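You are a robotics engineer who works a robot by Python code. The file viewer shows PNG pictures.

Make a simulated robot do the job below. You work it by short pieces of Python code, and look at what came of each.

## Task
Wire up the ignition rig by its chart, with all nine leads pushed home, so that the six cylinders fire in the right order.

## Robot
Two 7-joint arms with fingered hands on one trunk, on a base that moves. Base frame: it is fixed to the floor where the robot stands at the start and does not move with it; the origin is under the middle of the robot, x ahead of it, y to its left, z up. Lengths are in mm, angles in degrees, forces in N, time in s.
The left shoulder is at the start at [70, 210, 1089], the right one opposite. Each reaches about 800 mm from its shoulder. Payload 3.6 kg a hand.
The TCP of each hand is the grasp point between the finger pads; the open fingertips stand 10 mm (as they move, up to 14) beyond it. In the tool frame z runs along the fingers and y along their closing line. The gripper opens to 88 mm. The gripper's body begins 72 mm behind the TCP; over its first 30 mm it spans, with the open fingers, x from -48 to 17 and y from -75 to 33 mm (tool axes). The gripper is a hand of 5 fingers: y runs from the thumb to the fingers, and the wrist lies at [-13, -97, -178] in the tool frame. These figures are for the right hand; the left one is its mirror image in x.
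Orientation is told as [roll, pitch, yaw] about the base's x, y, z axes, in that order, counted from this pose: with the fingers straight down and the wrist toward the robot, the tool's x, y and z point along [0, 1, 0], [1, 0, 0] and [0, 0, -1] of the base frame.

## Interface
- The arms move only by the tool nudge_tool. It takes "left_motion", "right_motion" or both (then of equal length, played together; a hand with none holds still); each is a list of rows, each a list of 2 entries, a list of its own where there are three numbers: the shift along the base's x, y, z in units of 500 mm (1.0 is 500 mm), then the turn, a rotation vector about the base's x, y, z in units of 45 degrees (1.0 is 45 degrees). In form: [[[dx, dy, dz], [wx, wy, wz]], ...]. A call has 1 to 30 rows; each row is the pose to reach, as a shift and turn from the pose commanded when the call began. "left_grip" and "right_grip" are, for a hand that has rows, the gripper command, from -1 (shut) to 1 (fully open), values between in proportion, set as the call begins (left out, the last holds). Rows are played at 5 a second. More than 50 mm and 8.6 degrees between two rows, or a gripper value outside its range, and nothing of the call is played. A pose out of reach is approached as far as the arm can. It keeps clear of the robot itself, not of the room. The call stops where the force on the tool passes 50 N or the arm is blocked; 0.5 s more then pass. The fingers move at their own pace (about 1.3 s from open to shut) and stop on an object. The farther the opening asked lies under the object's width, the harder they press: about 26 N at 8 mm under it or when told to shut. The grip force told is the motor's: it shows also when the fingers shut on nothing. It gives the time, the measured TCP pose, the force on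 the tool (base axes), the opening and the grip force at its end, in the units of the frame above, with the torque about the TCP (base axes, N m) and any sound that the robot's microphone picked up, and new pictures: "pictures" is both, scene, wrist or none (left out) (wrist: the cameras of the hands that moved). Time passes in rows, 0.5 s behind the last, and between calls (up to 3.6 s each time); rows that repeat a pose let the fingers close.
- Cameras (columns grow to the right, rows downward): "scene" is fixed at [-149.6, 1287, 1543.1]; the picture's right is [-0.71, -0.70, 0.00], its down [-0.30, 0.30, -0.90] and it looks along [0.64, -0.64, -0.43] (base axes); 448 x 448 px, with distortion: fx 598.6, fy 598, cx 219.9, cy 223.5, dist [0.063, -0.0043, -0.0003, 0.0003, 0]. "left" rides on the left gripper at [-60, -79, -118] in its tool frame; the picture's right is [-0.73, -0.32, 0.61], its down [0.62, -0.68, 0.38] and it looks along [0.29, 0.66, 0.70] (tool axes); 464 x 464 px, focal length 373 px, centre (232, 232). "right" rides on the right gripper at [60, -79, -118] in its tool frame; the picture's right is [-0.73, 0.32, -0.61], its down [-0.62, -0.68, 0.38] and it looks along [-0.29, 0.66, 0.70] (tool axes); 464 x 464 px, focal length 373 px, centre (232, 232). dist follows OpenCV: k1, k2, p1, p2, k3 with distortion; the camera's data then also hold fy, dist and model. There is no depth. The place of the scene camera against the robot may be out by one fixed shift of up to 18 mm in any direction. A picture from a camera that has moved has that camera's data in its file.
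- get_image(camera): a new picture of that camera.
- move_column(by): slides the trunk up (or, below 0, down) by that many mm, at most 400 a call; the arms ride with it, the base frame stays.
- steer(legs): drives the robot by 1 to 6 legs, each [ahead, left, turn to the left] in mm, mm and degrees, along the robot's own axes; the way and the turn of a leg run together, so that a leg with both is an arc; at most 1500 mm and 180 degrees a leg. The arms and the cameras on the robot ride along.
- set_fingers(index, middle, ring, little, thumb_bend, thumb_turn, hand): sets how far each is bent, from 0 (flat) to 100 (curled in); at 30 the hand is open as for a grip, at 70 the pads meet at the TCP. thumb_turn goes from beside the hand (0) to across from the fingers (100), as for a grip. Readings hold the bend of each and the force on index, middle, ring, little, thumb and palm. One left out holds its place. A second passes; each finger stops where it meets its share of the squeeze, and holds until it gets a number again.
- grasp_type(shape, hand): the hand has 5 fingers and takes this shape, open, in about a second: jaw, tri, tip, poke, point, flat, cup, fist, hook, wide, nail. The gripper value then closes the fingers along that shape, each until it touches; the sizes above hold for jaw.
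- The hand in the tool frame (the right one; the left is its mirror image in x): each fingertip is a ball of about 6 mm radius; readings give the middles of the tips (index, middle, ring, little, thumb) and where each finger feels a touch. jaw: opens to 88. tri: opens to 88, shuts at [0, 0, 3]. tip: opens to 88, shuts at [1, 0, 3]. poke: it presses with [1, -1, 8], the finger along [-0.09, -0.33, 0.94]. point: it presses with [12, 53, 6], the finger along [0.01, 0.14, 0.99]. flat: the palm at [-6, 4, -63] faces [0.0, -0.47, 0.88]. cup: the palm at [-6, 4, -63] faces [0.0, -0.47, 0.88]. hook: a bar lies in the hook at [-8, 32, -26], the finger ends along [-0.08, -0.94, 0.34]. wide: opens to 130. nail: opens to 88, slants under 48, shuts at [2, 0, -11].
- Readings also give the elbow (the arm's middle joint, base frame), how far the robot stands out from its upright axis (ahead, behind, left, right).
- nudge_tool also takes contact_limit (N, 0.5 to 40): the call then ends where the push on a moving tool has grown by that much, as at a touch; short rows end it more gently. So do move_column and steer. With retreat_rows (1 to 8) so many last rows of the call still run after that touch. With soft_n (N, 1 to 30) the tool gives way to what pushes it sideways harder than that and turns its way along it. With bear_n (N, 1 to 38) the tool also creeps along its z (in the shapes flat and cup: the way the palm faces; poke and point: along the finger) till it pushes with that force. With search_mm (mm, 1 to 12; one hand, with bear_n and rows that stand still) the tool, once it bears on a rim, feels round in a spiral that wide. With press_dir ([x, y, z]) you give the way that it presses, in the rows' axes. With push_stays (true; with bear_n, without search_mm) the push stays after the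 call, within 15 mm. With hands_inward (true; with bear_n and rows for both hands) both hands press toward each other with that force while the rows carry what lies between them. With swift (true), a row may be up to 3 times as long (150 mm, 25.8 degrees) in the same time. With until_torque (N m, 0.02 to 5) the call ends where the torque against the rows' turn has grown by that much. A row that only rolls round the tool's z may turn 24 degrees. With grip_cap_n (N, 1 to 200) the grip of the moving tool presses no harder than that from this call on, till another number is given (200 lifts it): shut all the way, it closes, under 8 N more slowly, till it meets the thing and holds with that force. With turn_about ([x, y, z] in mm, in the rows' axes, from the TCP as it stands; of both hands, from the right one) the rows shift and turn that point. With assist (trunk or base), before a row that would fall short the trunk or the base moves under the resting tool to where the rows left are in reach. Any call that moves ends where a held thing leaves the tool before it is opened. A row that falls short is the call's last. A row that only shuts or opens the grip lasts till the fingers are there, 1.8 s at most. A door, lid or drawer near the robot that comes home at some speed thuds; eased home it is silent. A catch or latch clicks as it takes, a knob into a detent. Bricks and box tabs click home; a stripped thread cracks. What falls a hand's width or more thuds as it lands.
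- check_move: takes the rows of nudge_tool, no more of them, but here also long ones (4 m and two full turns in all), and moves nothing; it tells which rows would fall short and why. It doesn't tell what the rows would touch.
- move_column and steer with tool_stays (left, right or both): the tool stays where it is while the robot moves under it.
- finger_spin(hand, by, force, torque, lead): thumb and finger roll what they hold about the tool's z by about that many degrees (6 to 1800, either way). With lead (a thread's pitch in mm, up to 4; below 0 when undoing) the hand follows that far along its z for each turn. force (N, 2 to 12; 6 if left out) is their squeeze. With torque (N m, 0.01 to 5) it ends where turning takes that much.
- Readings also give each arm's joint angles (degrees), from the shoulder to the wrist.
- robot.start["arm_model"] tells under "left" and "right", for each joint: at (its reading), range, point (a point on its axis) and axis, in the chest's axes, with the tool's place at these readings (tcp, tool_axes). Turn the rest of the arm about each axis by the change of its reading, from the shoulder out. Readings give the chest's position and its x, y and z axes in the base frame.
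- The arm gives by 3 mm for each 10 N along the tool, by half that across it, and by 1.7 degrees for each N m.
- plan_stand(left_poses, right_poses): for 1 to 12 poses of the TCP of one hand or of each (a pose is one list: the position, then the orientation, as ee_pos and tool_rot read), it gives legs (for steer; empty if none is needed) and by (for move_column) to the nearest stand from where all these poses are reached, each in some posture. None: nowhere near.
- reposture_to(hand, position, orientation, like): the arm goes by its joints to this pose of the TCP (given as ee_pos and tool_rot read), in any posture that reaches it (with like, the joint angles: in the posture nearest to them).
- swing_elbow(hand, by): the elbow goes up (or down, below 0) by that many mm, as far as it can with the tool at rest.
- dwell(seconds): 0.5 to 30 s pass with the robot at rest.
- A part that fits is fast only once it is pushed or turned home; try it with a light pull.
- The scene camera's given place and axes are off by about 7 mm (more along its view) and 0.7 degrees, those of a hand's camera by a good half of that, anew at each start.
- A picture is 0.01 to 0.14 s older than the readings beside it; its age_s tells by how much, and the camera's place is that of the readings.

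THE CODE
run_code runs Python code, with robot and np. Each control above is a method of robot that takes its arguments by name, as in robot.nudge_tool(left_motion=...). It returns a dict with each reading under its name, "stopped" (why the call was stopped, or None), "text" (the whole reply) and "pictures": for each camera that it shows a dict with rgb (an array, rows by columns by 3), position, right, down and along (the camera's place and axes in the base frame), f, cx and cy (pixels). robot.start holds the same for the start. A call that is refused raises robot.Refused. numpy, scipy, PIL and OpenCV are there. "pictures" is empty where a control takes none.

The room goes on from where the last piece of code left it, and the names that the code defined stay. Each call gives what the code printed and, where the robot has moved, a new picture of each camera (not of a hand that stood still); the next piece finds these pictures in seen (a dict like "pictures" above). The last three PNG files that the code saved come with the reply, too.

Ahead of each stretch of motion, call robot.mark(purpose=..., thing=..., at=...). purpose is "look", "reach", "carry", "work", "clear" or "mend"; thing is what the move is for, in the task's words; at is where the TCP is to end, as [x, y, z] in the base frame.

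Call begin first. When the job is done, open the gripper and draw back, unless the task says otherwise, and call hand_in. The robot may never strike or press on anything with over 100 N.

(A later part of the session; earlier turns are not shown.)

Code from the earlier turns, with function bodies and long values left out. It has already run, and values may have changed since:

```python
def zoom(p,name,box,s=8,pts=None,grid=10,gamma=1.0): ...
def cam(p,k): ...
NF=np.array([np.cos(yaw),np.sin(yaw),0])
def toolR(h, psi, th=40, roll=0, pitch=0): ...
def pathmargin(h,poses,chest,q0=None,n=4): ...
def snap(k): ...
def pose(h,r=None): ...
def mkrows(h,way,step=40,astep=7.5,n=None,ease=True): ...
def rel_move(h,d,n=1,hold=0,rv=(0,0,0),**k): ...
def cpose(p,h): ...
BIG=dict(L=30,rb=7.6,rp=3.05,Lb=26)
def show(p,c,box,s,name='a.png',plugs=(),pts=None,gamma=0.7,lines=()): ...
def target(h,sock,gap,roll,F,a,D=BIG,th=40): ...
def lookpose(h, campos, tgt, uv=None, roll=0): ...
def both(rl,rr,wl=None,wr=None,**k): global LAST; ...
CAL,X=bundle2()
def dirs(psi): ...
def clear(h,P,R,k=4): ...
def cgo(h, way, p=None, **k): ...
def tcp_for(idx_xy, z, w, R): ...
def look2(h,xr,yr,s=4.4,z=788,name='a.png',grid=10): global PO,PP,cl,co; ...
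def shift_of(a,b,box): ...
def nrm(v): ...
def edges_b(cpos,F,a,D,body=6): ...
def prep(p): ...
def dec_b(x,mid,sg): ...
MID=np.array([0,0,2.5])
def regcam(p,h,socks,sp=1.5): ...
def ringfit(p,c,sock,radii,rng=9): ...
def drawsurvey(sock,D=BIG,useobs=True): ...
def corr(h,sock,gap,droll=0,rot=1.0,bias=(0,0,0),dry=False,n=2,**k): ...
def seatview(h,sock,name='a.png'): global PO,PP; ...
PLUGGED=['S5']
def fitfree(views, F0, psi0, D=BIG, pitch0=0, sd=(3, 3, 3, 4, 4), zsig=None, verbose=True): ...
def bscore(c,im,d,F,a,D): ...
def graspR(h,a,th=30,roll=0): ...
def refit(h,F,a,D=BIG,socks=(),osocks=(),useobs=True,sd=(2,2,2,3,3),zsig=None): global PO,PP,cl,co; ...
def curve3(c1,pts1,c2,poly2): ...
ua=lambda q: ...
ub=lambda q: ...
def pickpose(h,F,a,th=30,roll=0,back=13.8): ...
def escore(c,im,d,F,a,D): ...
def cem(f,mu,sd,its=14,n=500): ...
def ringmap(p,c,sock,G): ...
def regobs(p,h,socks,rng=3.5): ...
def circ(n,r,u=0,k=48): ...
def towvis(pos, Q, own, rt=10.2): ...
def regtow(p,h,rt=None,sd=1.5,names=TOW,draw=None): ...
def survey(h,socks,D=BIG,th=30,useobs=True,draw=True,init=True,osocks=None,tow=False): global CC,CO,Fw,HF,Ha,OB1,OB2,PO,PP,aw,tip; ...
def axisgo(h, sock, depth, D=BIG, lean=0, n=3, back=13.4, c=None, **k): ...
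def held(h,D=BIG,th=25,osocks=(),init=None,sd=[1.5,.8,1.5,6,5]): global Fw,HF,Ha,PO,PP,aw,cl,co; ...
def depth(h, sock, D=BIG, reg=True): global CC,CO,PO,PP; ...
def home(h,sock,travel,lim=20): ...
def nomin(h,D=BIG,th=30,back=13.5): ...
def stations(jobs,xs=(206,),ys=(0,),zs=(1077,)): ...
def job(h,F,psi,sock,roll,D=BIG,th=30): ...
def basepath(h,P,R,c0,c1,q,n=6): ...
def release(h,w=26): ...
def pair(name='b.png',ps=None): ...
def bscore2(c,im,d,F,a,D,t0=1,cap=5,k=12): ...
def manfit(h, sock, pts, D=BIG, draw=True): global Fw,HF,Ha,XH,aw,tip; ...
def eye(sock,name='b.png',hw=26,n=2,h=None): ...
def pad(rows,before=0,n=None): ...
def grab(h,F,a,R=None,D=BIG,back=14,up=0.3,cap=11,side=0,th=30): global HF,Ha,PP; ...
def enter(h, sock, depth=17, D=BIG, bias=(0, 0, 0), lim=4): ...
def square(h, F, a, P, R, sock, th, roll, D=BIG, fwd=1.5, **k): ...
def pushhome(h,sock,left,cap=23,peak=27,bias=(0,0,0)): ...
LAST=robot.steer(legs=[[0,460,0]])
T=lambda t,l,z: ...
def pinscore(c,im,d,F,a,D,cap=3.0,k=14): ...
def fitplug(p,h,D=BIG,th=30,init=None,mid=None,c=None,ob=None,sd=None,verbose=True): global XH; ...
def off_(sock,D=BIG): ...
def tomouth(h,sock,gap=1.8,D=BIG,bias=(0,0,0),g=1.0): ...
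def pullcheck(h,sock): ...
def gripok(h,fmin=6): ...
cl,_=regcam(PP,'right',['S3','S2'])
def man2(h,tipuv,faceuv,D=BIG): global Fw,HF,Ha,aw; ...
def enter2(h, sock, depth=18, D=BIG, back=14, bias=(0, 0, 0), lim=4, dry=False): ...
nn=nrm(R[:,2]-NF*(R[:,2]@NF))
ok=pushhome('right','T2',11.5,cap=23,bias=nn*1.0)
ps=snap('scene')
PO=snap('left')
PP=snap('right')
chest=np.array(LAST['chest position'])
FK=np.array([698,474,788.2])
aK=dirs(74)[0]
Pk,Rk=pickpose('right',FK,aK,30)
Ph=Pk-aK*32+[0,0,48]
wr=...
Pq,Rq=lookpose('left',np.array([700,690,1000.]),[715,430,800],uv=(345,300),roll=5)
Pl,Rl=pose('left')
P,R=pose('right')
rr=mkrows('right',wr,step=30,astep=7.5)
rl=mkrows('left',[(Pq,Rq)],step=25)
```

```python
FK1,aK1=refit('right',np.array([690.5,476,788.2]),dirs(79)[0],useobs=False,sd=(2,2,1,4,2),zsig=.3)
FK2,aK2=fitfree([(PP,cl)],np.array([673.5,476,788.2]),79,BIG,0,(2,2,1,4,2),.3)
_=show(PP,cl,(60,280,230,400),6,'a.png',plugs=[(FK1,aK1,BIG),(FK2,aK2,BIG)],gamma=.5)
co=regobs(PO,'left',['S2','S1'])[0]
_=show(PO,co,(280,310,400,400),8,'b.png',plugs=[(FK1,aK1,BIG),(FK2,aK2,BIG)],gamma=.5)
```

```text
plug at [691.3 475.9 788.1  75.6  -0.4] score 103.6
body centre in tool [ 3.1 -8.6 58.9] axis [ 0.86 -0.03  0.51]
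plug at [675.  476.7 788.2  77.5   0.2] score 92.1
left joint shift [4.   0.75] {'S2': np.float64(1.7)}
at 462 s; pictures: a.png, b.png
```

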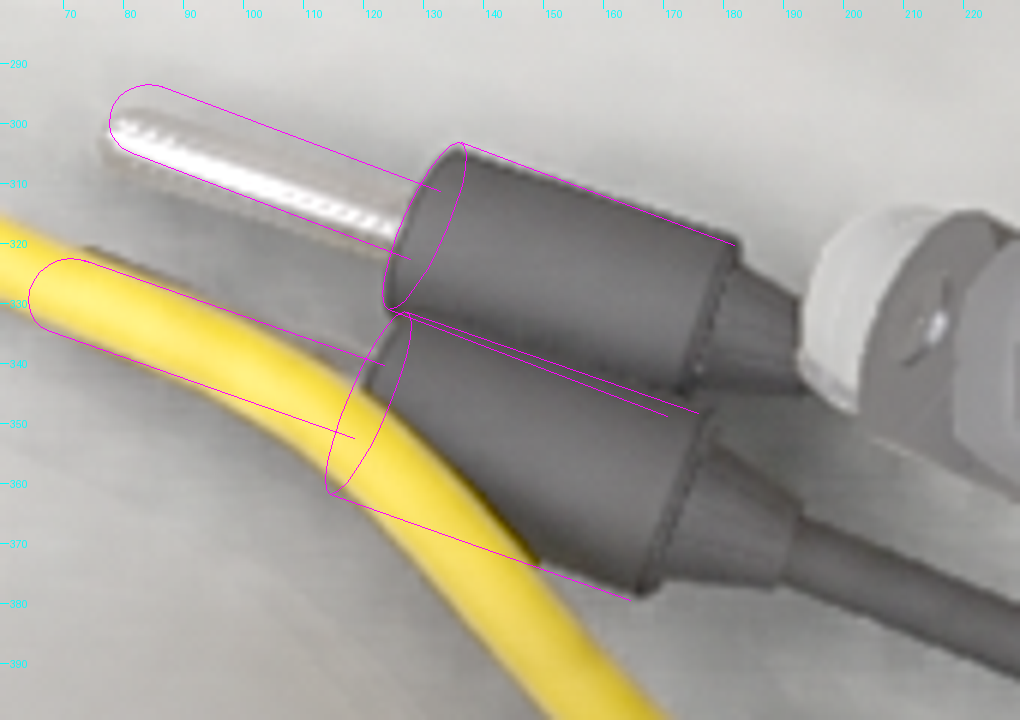

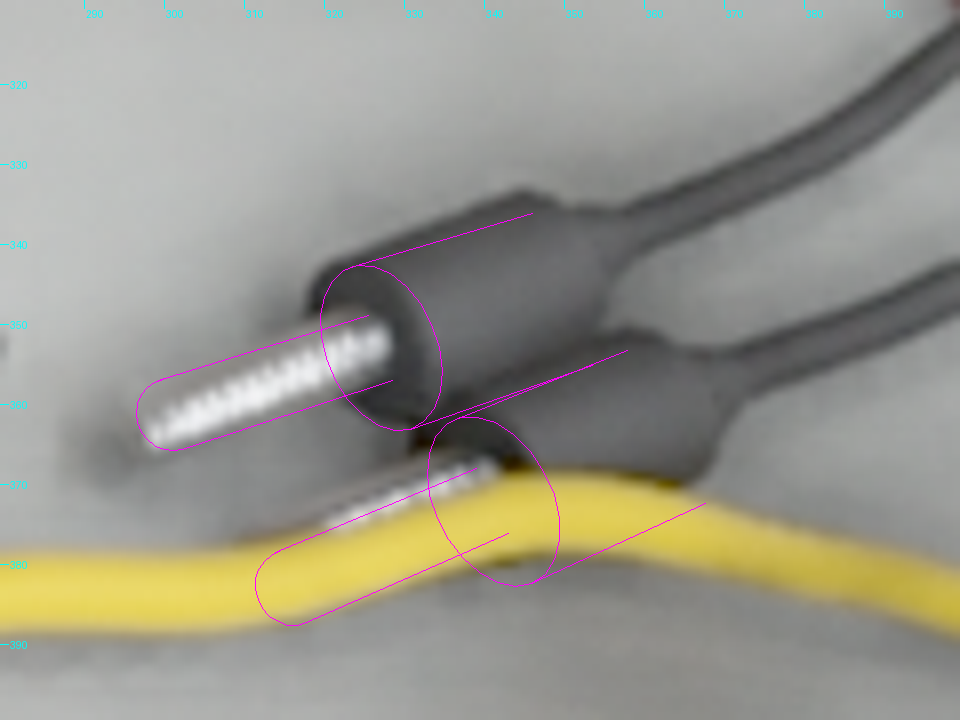

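```python
aa=dirs(76)[0];u=-dirs(76)[1];Rk=toolR('right',74,30);thb=np.array([0.2,-20.5,2.2])
K2c=np.array([672.2,461,788.2])
def tp(l,dz): return K2c+u*l+[0,0,dz]-Rk@thb
robot.mark(purpose='work',thing='part the two plugs of the black lead',at=tp(22.5,2.5).round().tolist())
cgo('right',[(tp(9,24)-aa*5,Rk),(tp(9,16),Rk)],p=PP,step=16,quiet=True)
PP=snap('right')
cgo('right',[(tp(9.3,12.3),Rk),(tp(13,10),Rk),(tp(17,6.5),Rk),(tp(21,3.2),Rk),(tp(23,2.8),Rk)],p=PP,step=4.5,contact_limit=4)
F,a=refit('right',FK1+u*20,dirs(70)[0],useobs=False,sd=(5,3,1,9,2),zsig=.4)
PO=snap('left');zoom(PO,'b.png',(260,280,420,400),6,gamma=.6)
```

```text
stop: stopped in row 6 (right hand): the force on the tool changed by as much as was asked; the commanded pose now lies on the row's line, as far along as the tool got | t 464.7 pos [704.4, 451.6, 800.2] rot [29.9, 0.0, -16.1] F [-1.9, -0.2, 4.0] T [0.02, 0.07, 0.02] w 27.7 gf 0.0
  J [92.3, 65.7, -118.1, 124.7, -153.0, 42.6, -62.7] tips [-0.4, 19.5, 2.5] [0.0, -21.5, 2.9] ff [0.0, 0.0, 0.0, 0.0, 4.1, 0.0]
  > right_touch: [-, -, -, -, [-0.3, -18.8, 6.4]]
  > right joints allow a turn about the tool's z of: [360.0, -110.0]
  > stopped in row 6 (right hand): the force on the tool changed by as much as was asked; the commanded pose now lies on the row's line, as far along as the tool got
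plug at [693.6 476.6 788.1  75.8  -0.1] score 96.8
body centre in tool [ -0.7 -18.   13.6] axis [ 0.87 -0.03  0.5 ]
at 465 s; pictures: scene, right, a.png, b.png
```

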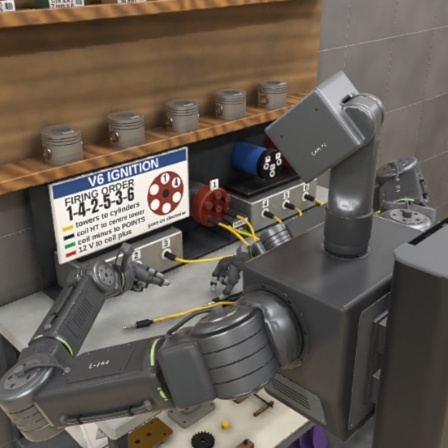

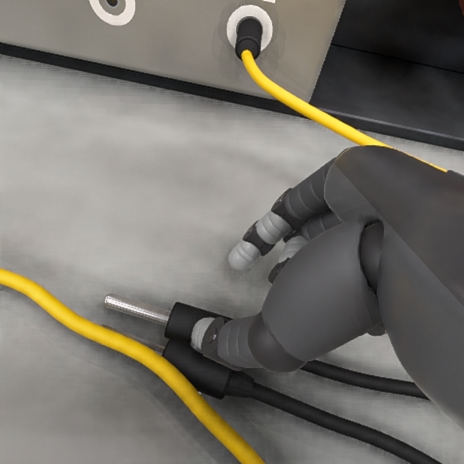

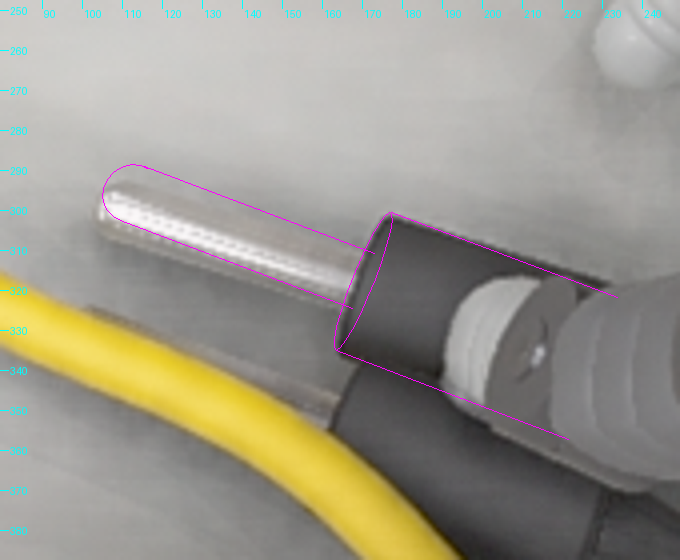

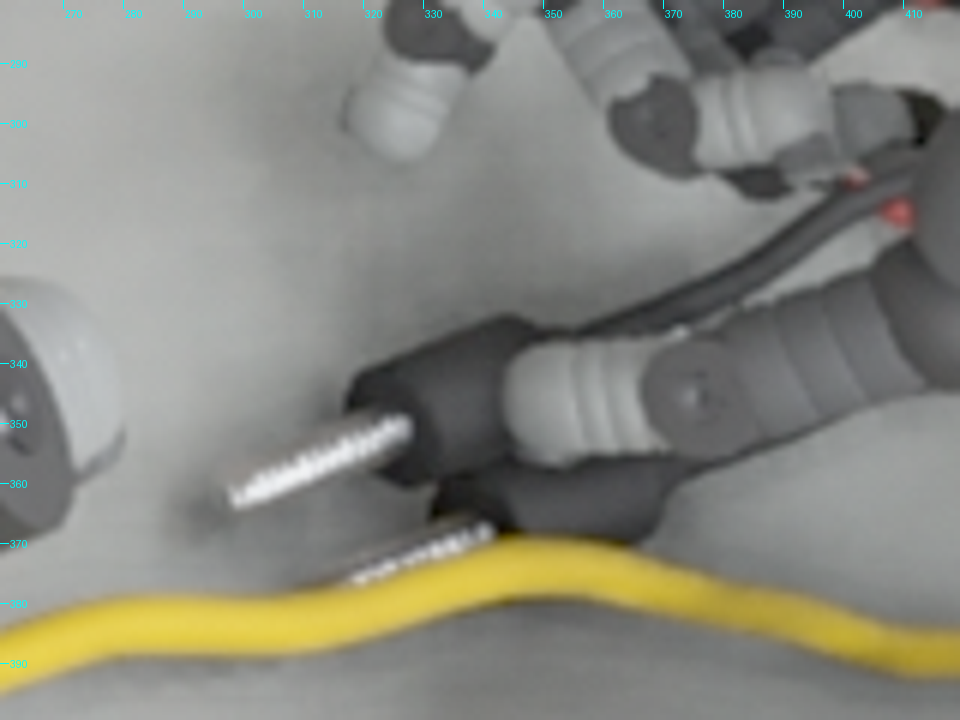

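```python
S0=np.array([687.3,485.3,788.2])
def tq(l,dz,f=0): return S0+u*l+aa*f+[0,0,dz]-Rk@thb
robot.mark(purpose='work',thing='part the two plugs of the black lead',at=tq(22,1.2).round().tolist())
P,R=cpose(PP,'right')
cgo('right',[(P+[0,0,3.5]+aa*4,Rk),(tq(0,13,-1),Rk),(tq(0,8),Rk)],p=PP,step=12,quiet=True)
PP=snap('right')
cgo('right',[(tq(.5,3.5),Rk),(tq(3,1.2),Rk),(tq(23,1.2,-3),Rk)],p=PP,step=5,contact_limit=4)
F,a=refit('right',FK1+u*20,dirs(64)[0],useobs=False,sd=(5,3,1,9,2),zsig=.5)
PO=snap('left');zoom(PO,'b.png',(260,280,420,400),6,gamma=.6)
```

```text
stop: None | t 468.1 pos [727.3, 469.4, 792.0] rot [30.0, 0.0, -15.8] F [-0.7, 0.6, 0.1] T [-0.01, -0.01, 0.0] w 28.6 gf 0.0
  J [90.1, 59.9, -116.2, 119.4, -152.6, 42.2, -61.7] tips [-0.4, 19.5, 2.5] [0.5, -21.0, 3.5] ff [0.0, 0.0, 0.0, 0.0, 0.4, 0.0]
  > right_touch: [-, -, -, -, [-4.3, -17.3, -0.5]]
  > right joints allow a turn about the tool's z of: [360.0, -120.0]
plug at [713.8 467.5 788.2  73.3   0.1] score 66.2
body centre in tool [-17.8 -13.6  -5.9] axis [0.87 0.02 0.5 ]
at 468 s; pictures: scene, right, a.png, b.png
```

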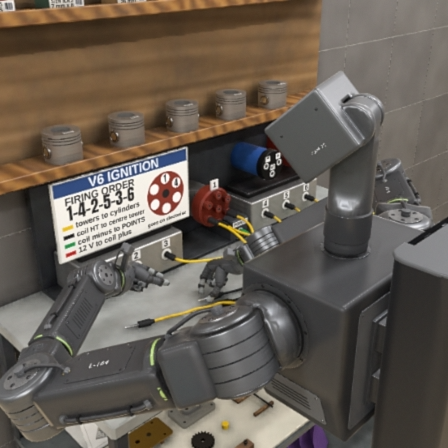

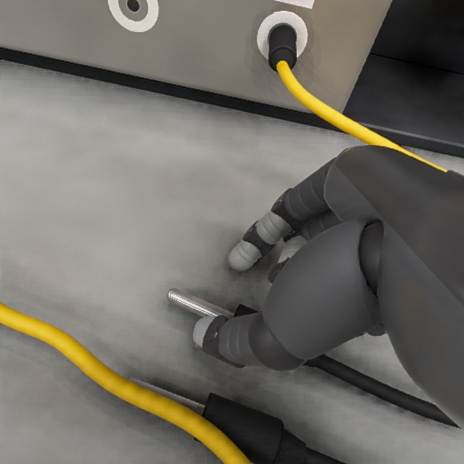

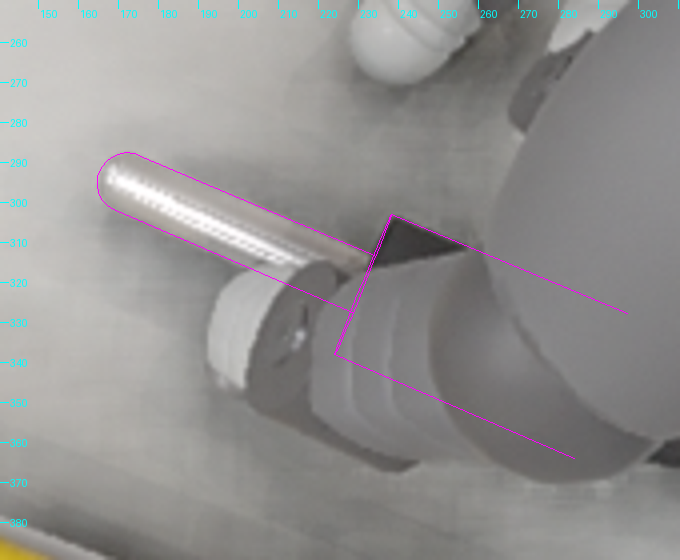

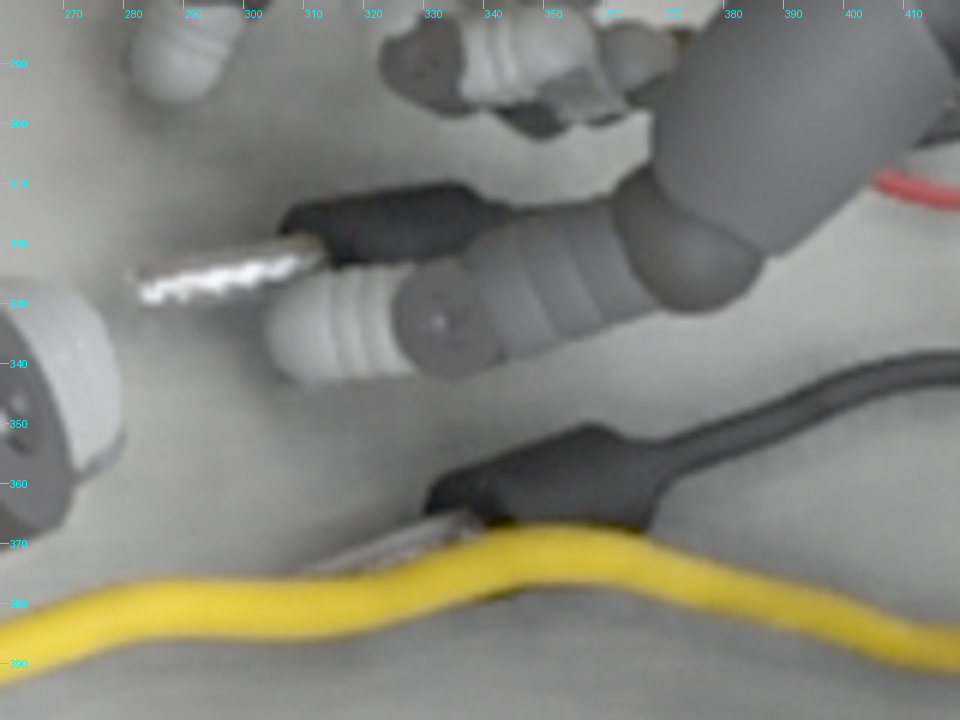

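```python
R=graspR('right',a,30);Pk=F-a*14.5-R@(MID+[0,-.6,0]);Pk[2]=792.2
P,Rc=cpose(PP,'right')
robot.mark(purpose='reach',thing='plug of the black lead for the centre tower',at=Pk.round().tolist())
cgo('right',[(P-u*9+[0,0,1],R),(Pk,R)],p=PP,step=10,quiet=True)
F,a=refit('right',F,a,useobs=False,sd=(3,3,1,5,2),zsig=.5)
PO=snap('left');co=regobs(PO,'left',['S2'],5)[0];_=show(PO,co,(260,280,380,370),8,'b.png',plugs=[(F,a,BIG)],gamma=.6);print(LAST['right_ee_pos'],cpose(PP,'right')[0])
```

```text
plug at [711.  468.2 788.1  72.3  -1. ] score 110.5
body centre in tool [-0.1 -2.6  4.2] axis [0.86 0.02 0.52]
left joint shift [3.85 0.8 ] {'S2': np.float64(1.68)}
[709.0, 453.8, 793.3] [708.82562523 452.59182571 792.06463295]
at 470 s; pictures: scene, right, a.png, b.png
```

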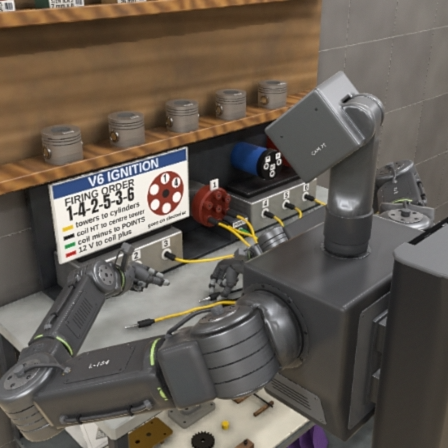

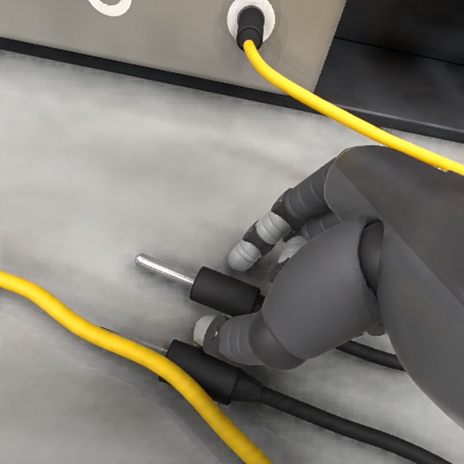

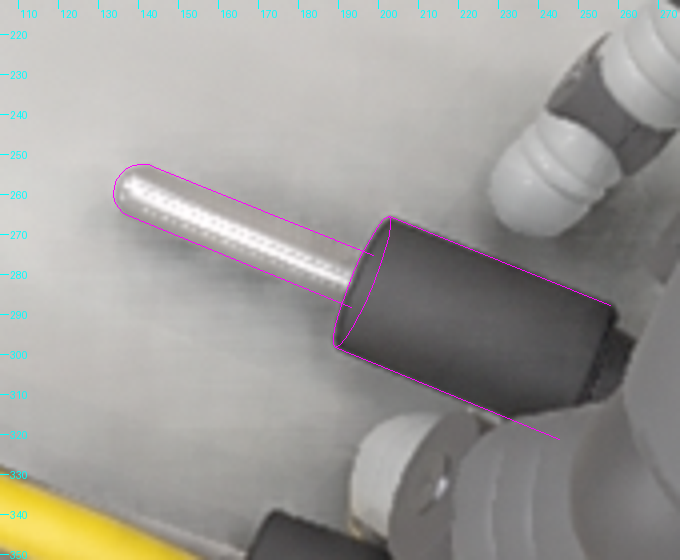

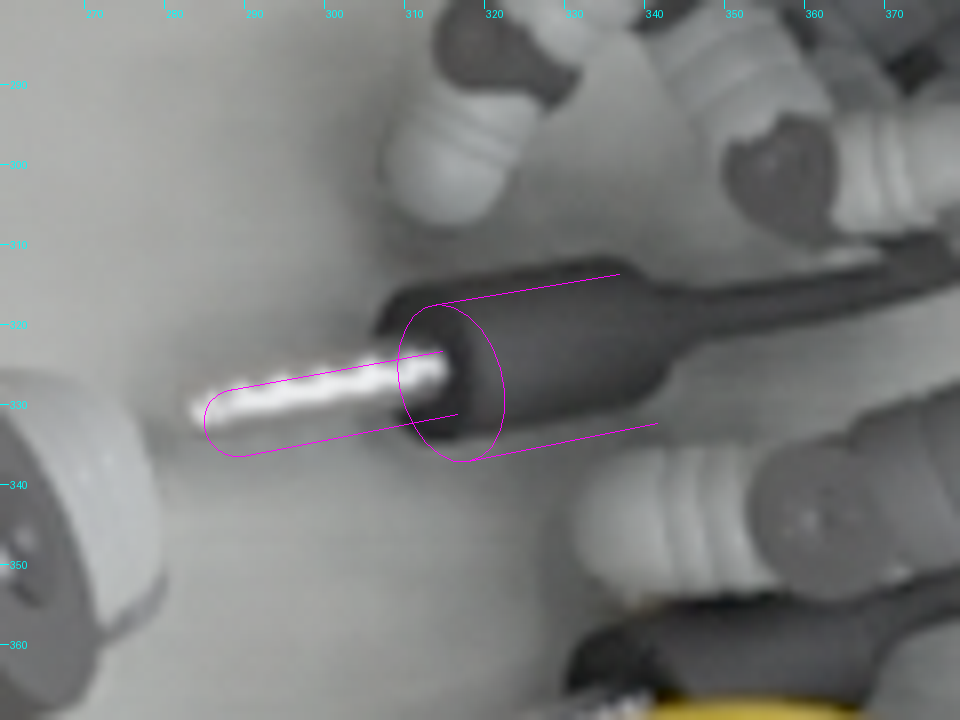

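```python
P,R=cpose(PP,'right')
rel_move('right',R[:,1]*-1.6+[0,0,-1.5],n=1,hold=4,w=0,grip_cap_n=11)
PP=snap('right');HF,Ha=fitplug(PP,'right',BIG,th=30,init=[14.5,-.6,0,30,0],sd=[1.5,.8,1.5,3,4])
P,R=cpose(PP,'right');c=cam(PP,'right');q=c.proj(P+R@HF);_=show(PP,c,(q[0]-85,q[1]-70,q[0]+85,q[1]+70),4,'a.png',plugs=[(P+R@HF,R@Ha,BIG)])
for roll in (0,15,25,35):
    Pt,Rt=target('right','TC',12,roll,*nomin('right'),BIG,30)
    print(roll,clear('right',Pt+NF*45,Rt,5),[(round(m),q.tolist()) for m,q in pathmargin('right',[pose('right'),(Pt,Rt),(Pt+NF*45,Rt)],np.array(LAST['chest position']),q0=LAST['right_joint angles'])][1:])
```

```text
stop: None | t 471.3 pos [707.6, 454.6, 791.1] rot [30.0, 0.1, -16.8] F [-0.2, -0.5, -0.3] T [0.0, -0.01, 0.0] w 12.2 gf 10.9
  J [89.1, 64.7, -116.1, 123.6, -154.9, 43.3, -61.4] tips [-0.3, 10.8, 3.4] [0.4, -11.1, 1.3] ff [10.1, 0.0, 0.2, 0.1, 10.1, 0.0]
  > right_touch: [[0.7, 6.8, 3.3], -, -, -, [-0.1, -6.6, 2.3]]
  > right joints allow a turn about the tool's z of: [360.0, -120.0]
plug fit [behind,dy,dn,tilt,yaw] [14.1 -1.5  0.4 33.2 -1. ] score [100.0]
0 [(9, 'pip1', 'tow'), (19, 'th2', 'tow'), (22, 'cam', 'chart'), (22, 'pip2', 'plugT2'), (23, 'pip2', 'tow')] [(0, [117.0, 45.0, -133.0, 96.0, -118.0, 81.0, -23.0]), (3, [112.0, 40.0, -128.0, 83.0, -117.0, 78.0, -30.0])]
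15 [(9, 'pip1', 'tow'), (14, 'pip2', 'plugT2'), (17, 'pip3', 'plugT2'), (19, 'th2', 'tow'), (20, 'pip4', 'plugT2')] [(5, [112.0, 54.0, -119.0, 95.0, -114.0, 76.0, -29.0]), (8, [108.0, 47.0, -117.0, 82.0, -111.0, 73.0, -35.0])]
25 [(8, 'pip2', 'plugT2'), (9, 'pip1', 'tow'), (12, 'pip3', 'plugT2'), (15, 'pip1', 'plugT2'), (15, 'pip4', 'plugT2')] [(8, [106.0, 59.0, -111.0, 93.0, -109.0, 73.0, -34.0]), (11, [104.0, 51.0, -111.0, 80.0, -106.0, 70.0, -39.0])]
35 [(2, 'pip2', 'plugT2'), (7, 'pip3', 'plugT2'), (9, 'pip1', 'plugT2'), (9, 'pip1', 'tow'), (11, 'pip4', 'plugT2')] [(11, [100.0, 63.0, -102.0, 91.0, -103.0, 70.0, -38.0]), (14, [100.0, 54.0, -104.0, 77.0, -99.0, 67.0, -44.0])]
at 471 s; pictures: scene, right, a.png
```

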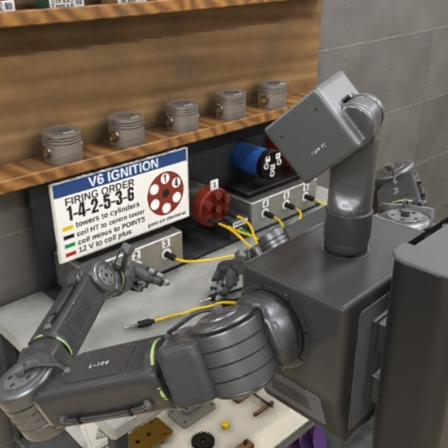

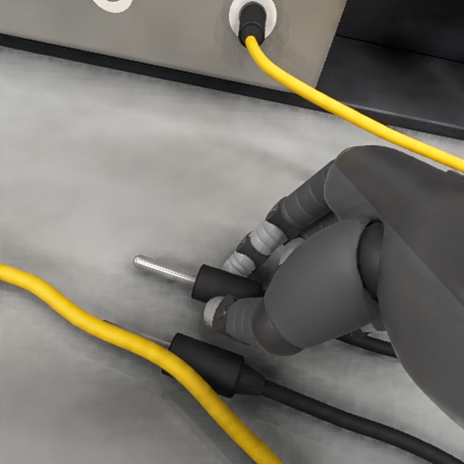

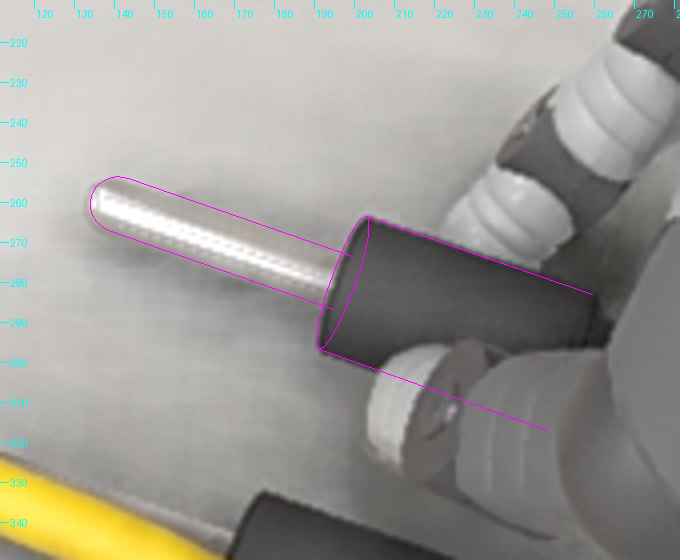

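```python
roll=20
XH=np.array([14.2,-.8,.4,30,0.]);F_,a_=dec_b(XH[None],MID,1);HF,Ha=F_[0],a_[0]
Pt,Rt=target('right','TC',14,roll,HF,Ha,BIG,30)
P,R=pose('right');chest=np.array(LAST['chest position'])
wr=[(np.array([722,440,818.]),toolR('right',62,30,2)),(np.array([755,380,880.]),toolR('right',28,30,12)),(np.array([778,305,916.]),toolR('right',4,30,19)),(Pt,Rt)]
print(Pt,[(round(m),q.tolist()) for m,q in pathmargin('right',[(P,R)]+wr,chest,q0=LAST['right_joint angles'])])
Pq,Rq=lookpose('left',np.array([730,615,1012.]),X['TC']-NF*10,roll=5)
rr=mkrows('right',wr,step=17,astep=6.5);rl=mkrows('left',[(Pq,Rq)],step=20)
rl=pad(rl,len(rr)-len(rl))
robot.mark(purpose='carry',thing='black plug to the centre tower',at=Pt.round().tolist())
both(rl,rr)
survey('right',['TC','T4','T6'],BIG,th=28,osocks=['TC','T4','T1','T6'],tow=True)
pair()
```

```text
[811.58311921 279.24794672 907.77146152] [(14, [63.0, 66.0, -86.0, 123.0, -150.0, 49.0, -76.0]), (17, [60.0, 65.0, -77.0, 124.0, -147.0, 61.0, -71.0]), (8, [101.0, 61.0, -109.0, 117.0, -126.0, 73.0, -41.0]), (4, [113.0, 61.0, -116.0, 106.0, -113.0, 77.0, -32.0]), (6, [110.0, 57.0, -116.0, 95.0, -112.0, 75.0, -31.0])]
stop: None | t 476.2 pos [776.4, 499.2, 920.9] rot [-76.7, 3.8, -14.6] F [0.0, 0.1, 0.0] T [0.01, -0.01, 0.0] w 28.2 gf 0.1
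  J [60.9, 18.4, -67.3, 82.7, 88.5, -23.1, 56.6] tips [-0.2, 19.5, 3.3] [0.0, -19.7, 2.4] ff [0.1, 0.0, 0.1, 0.0, 0.0, 0.0]
  > right_touch: [[0.6, 7.7, 3.4], -, -, -, [0.9, -6.8, 2.4]]
  > left joints allow a turn about the tool's z of: [0.0, -100.0]
  > right joints allow a turn about the tool's z of: [80.0, -160.0]
stop: None | t 476.2 pos [812.4, 279.0, 906.9] rot [30.1, 20.0, -92.5] F [0.0, -0.3, -0.1] T [-0.02, 0.0, 0.01] w 12.2 gf 11.4
  J [111.7, 57.5, -117.4, 95.6, -111.0, 74.5, -31.2] tips [-0.1, 10.2, 2.8] [1.4, -10.2, 2.2] ff [10.4, 0.1, 0.1, 0.0, 10.4, 0.1]
  > right_touch: [[0.6, 7.7, 3.4], -, -, -, [0.9, -6.8, 2.4]]
  > left joints allow a turn about the tool's z of: [0.0, -100.0]
  > right joints allow a turn about the tool's z of: [80.0, -160.0]
right tower fit: cam shift [-0.58 -0.16  1.3  10.43] score/pt 1.64
left joint shift [0.9  0.65] {'TC': np.float64(0.5), 'T4': np.float64(0.4), 'T1': np.float64(0.52), 'T6': np.float64(0.61)}
plug fit [behind,dy,dn,tilt,yaw] [14.3 -1.6  0.1 21.7  0.1] score [127.2]
tip rel socket: in -13.3 left -2.9 up 7.8 | axis yaw -2.9 pitch 7.8
plug fit [behind,dy,dn,tilt,yaw] [14.2 -2.3 -1.  21.5  0. ] score [193.5, 193.6, 193.6]
tip rel socket: in -13.6 left -2.6 up 9.3 | axis yaw -2.9 pitch 8.1
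at 476 s; pictures: scene, right, left, a.png, b.png
```

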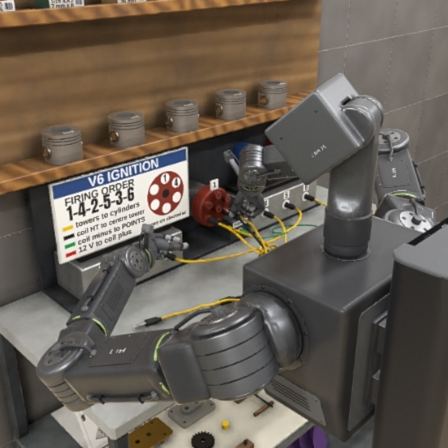

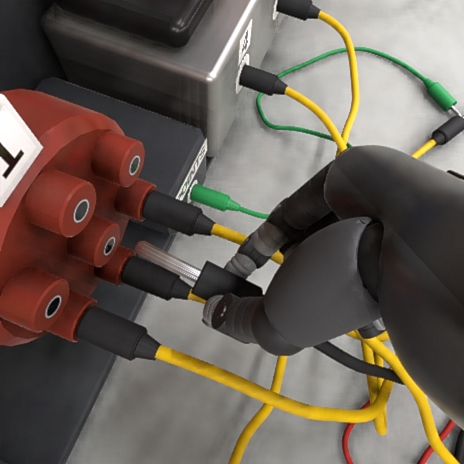

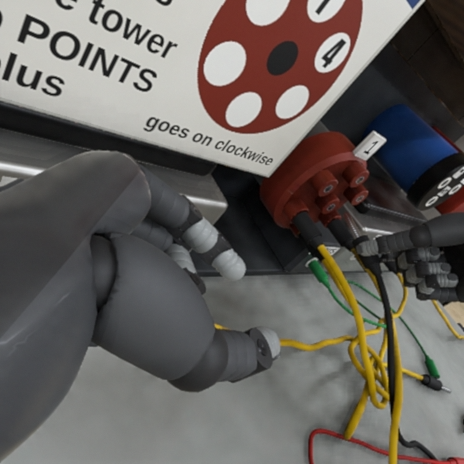

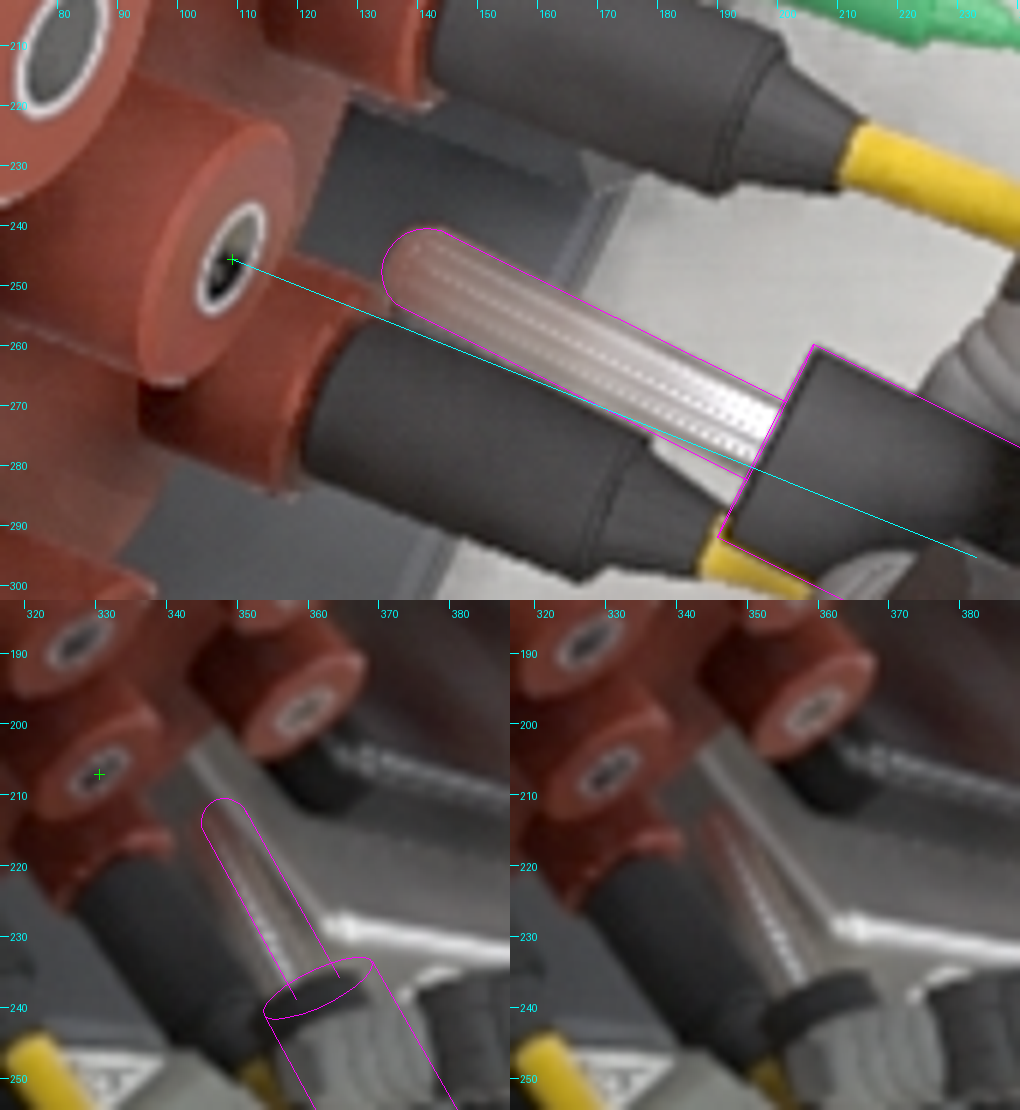

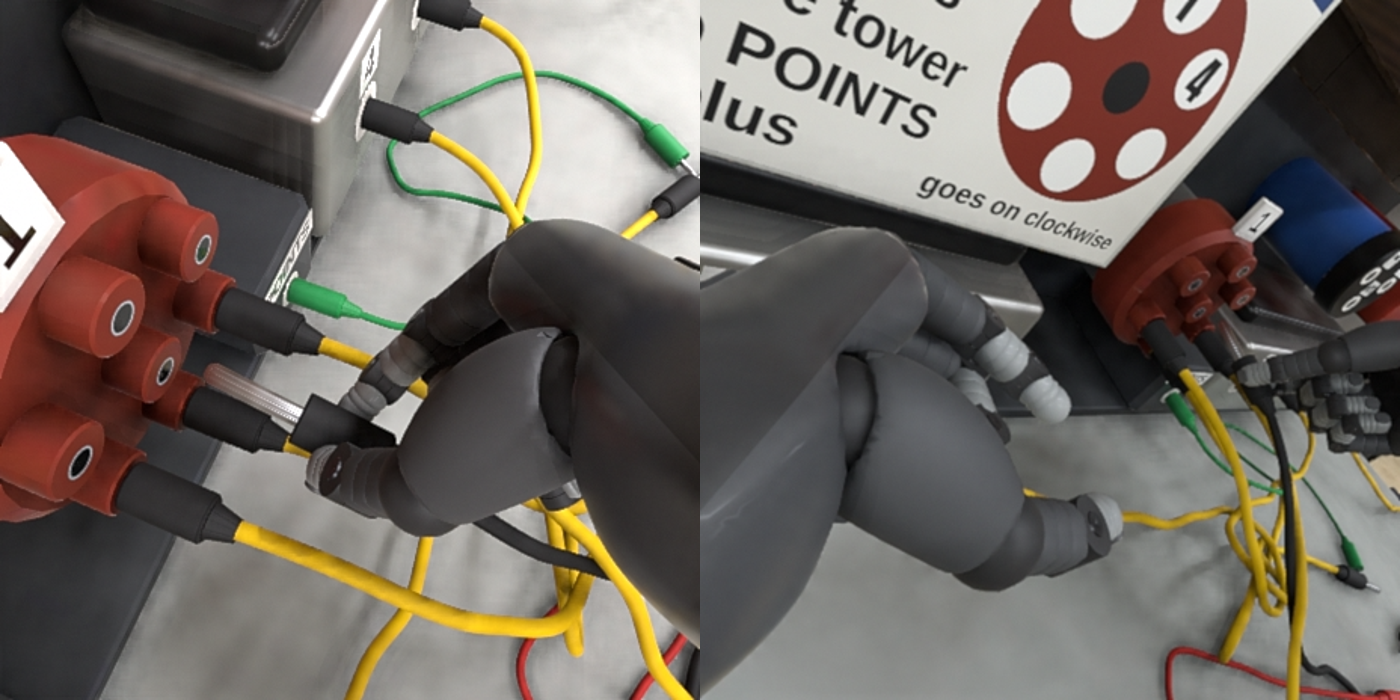

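```python
manfit('right','TC',[(346.8,215.5),(352.7,226),(358.5,236)],BIG,draw=False)
robot.mark(purpose='work',thing='push the black plug into the centre tower',at=(X['TC']-NF*14).round().tolist())
tomouth('right','TC',2.2,g=.95)
survey('right',['TC','T4','T6'],BIG,th=23,osocks=['T6','TC','T4','T1'],tow=True)
```

```text
manual fit [14.3 -1.3  0.5 22.   0.2] 127.9
tip rel socket: in -13.2 left -3.1 up 7.1 | axis yaw -2.9 pitch 7.5
stop: None | t 477.2 pos [824.0, 280.3, 900.0] rot [30.1, 20.0, -92.5] F [-0.7, -0.4, 0.4] T [0.01, -0.04, 0.0] w 12.2 gf 10.4
  J [110.1, 55.6, -117.2, 92.8, -110.9, 73.2, -31.4] tips [-0.1, 10.2, 2.8] [0.1, -10.6, 2.0] ff [10.5, 0.0, 0.1, 0.0, 10.6, 0.1]
  > right_touch: [[-0.5, 8.6, 3.4], -, -, -, [0.4, -6.4, 1.9]]
  > right joints allow a turn about the tool's z of: [80.0, -180.0]
right tower fit: cam shift [-0.15 -0.2   1.84 10.46] score/pt 1.54
left joint shift [1.   0.55] {'T6': np.float64(0.5), 'TC': np.float64(0.47), 'T4': np.float64(0.36), 'T1': np.float64(0.5)}
plug fit [behind,dy,dn,tilt,yaw] [14.2 -2.  -0.4 16.2 -3.8] score [110.5]
tip rel socket: in -4.0 left 1.7 up 6.4 | axis yaw -1.1 pitch 14.4
plug fit [behind,dy,dn,tilt,yaw] [14.  -0.2  1.7 23.8 -0.7] score [175.5, 175.4, 175.3]
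tip rel socket: in -2.8 left 0.4 up -2.5 | axis yaw -1.5 pitch 6.2
at 477 s; pictures: scene, right, a.png
```

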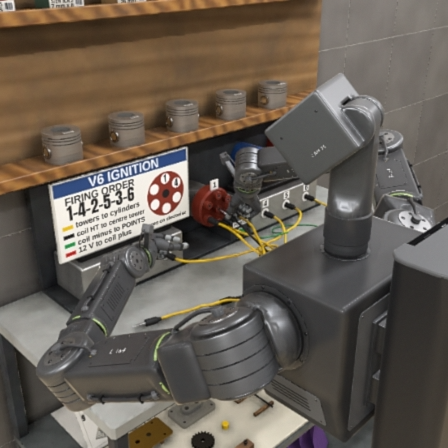

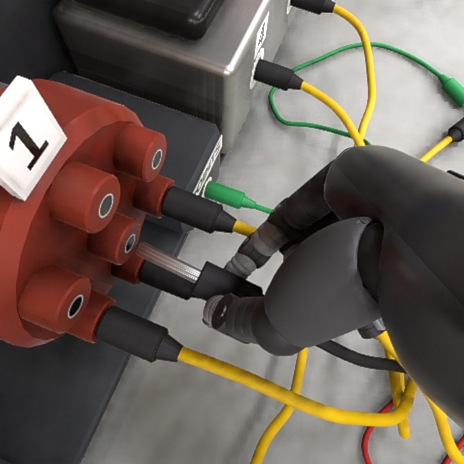

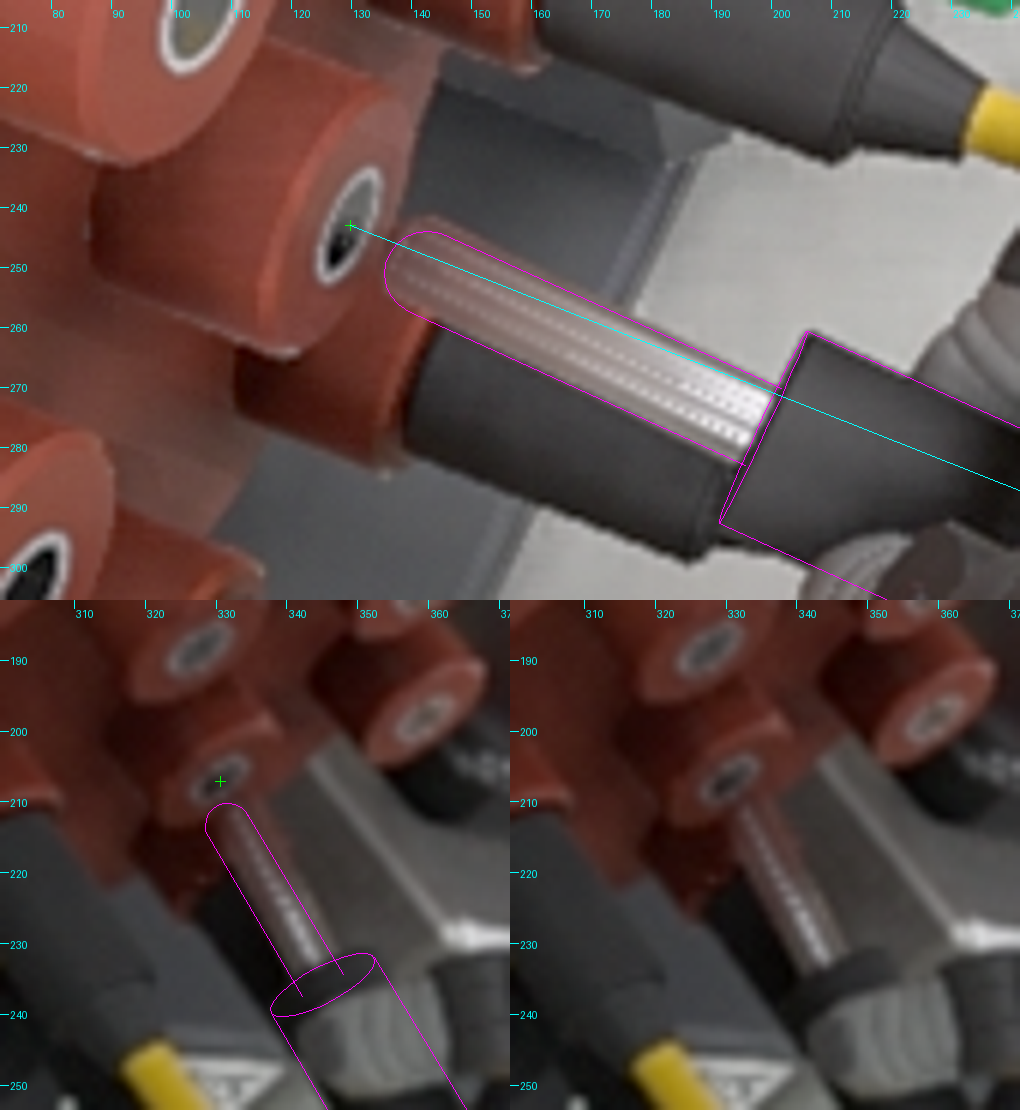

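```python
eye('TC')
```

```text
at 477 s; pictures: b.png
```

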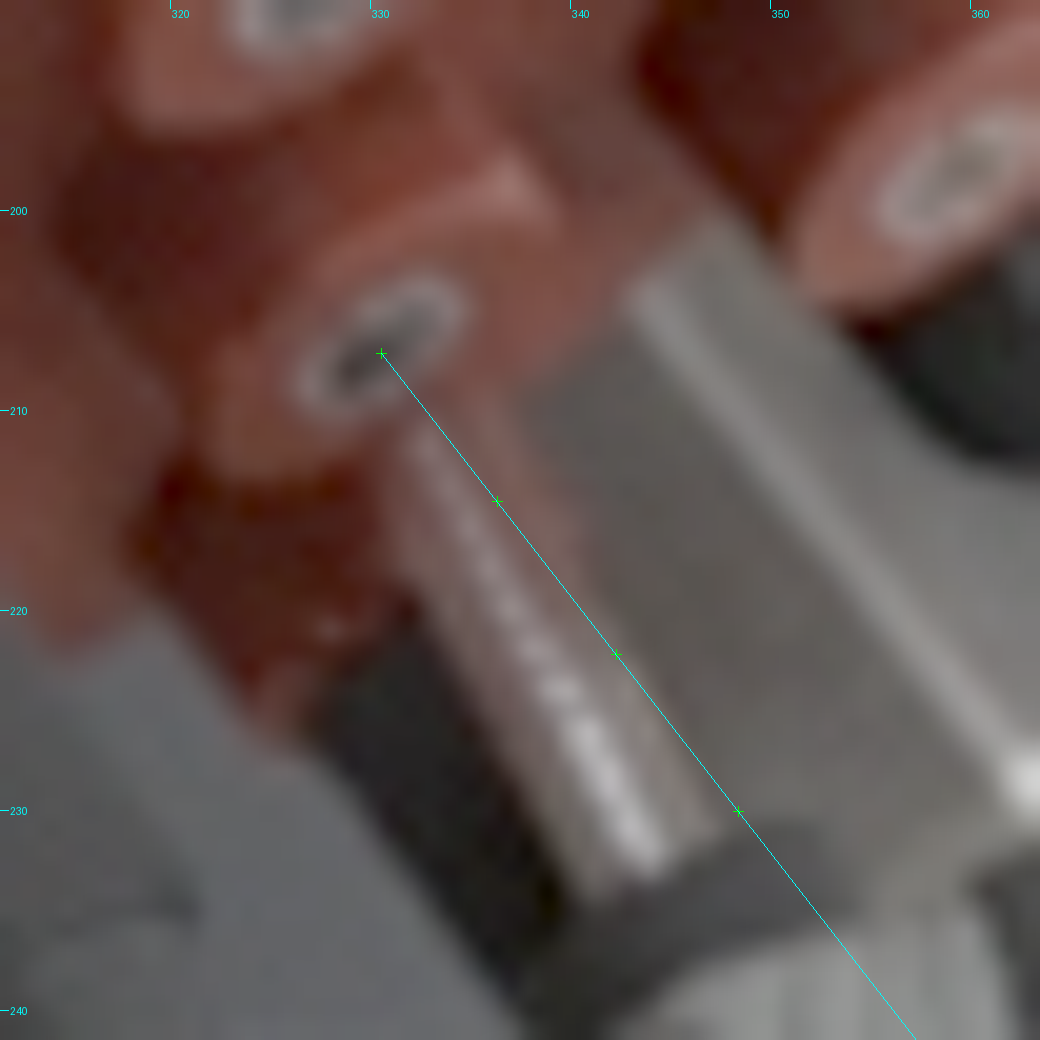

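```python
manfit('right','TC',[(334.0,213.5),(339.8,225),(343.7,232.5)],BIG)
```

```text
manual fit [13.8 -0.   2.3 20.2 -2.4] 106.2
tip rel socket: in -3.2 left 0.7 up -0.1 | axis yaw -1.2 pitch 10.1
at 477 s; pictures: a.png
```

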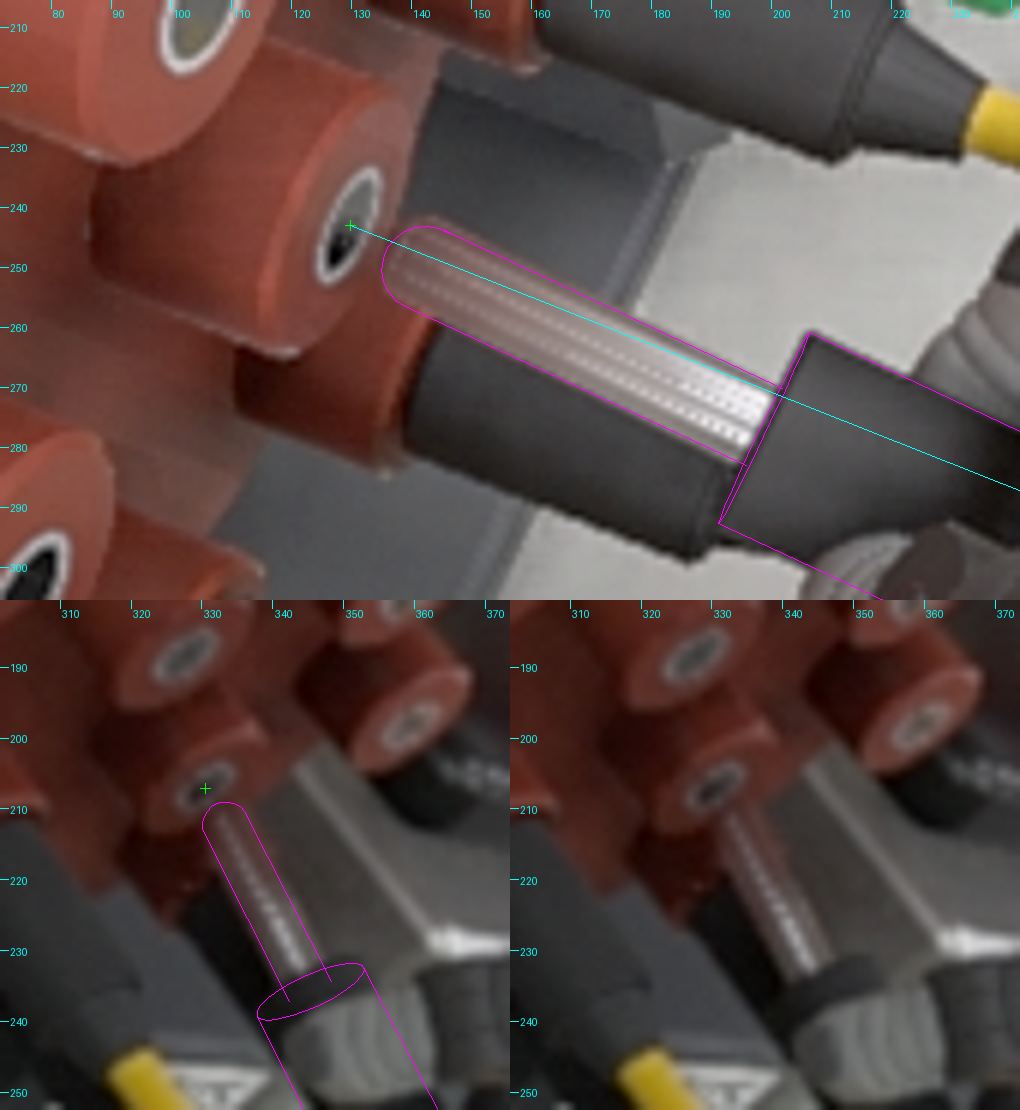

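```python
enter2('right','TC',19,back=14,lim=7)
F,a,P,R=depth('right','TC',BIG,d0=15,sd=4)
```

```text
stop: None | t 479.8 pos [841.9, 278.3, 907.8] rot [29.9, 20.0, -92.5] F [-4.3, -0.9, -1.2] T [-0.02, 0.03, -0.02] w 12.3 gf 11.4
  J [109.1, 52.5, -116.1, 86.7, -108.9, 72.6, -34.7] tips [-0.1, 12.3, 2.8] [-0.3, -9.7, 1.5] ff [10.6, 0.0, 0.0, 0.0, 9.6, 0.0]
  > right_touch: [[-0.7, 8.5, 2.9], -, -, -, [-0.7, -5.7, 2.0]]
  > right joints allow a turn about the tool's z of: [60.0, -190.0]
left joint shift [-2.35  3.15] {'TC': np.float64(0.35)}
right TC [-3.4 -0.9] 0.60; cam shift [-1.4 -0.2 -0.3] [-0.    0.02 -0.01] res 0.1
depth 16.0 yaw 1.6 pitch 5.0
body centre in tool [-0.9 -0.2  4.2] axis [ 0.9  -0.06  0.44]
at 480 s; pictures: scene, right, a.png
```

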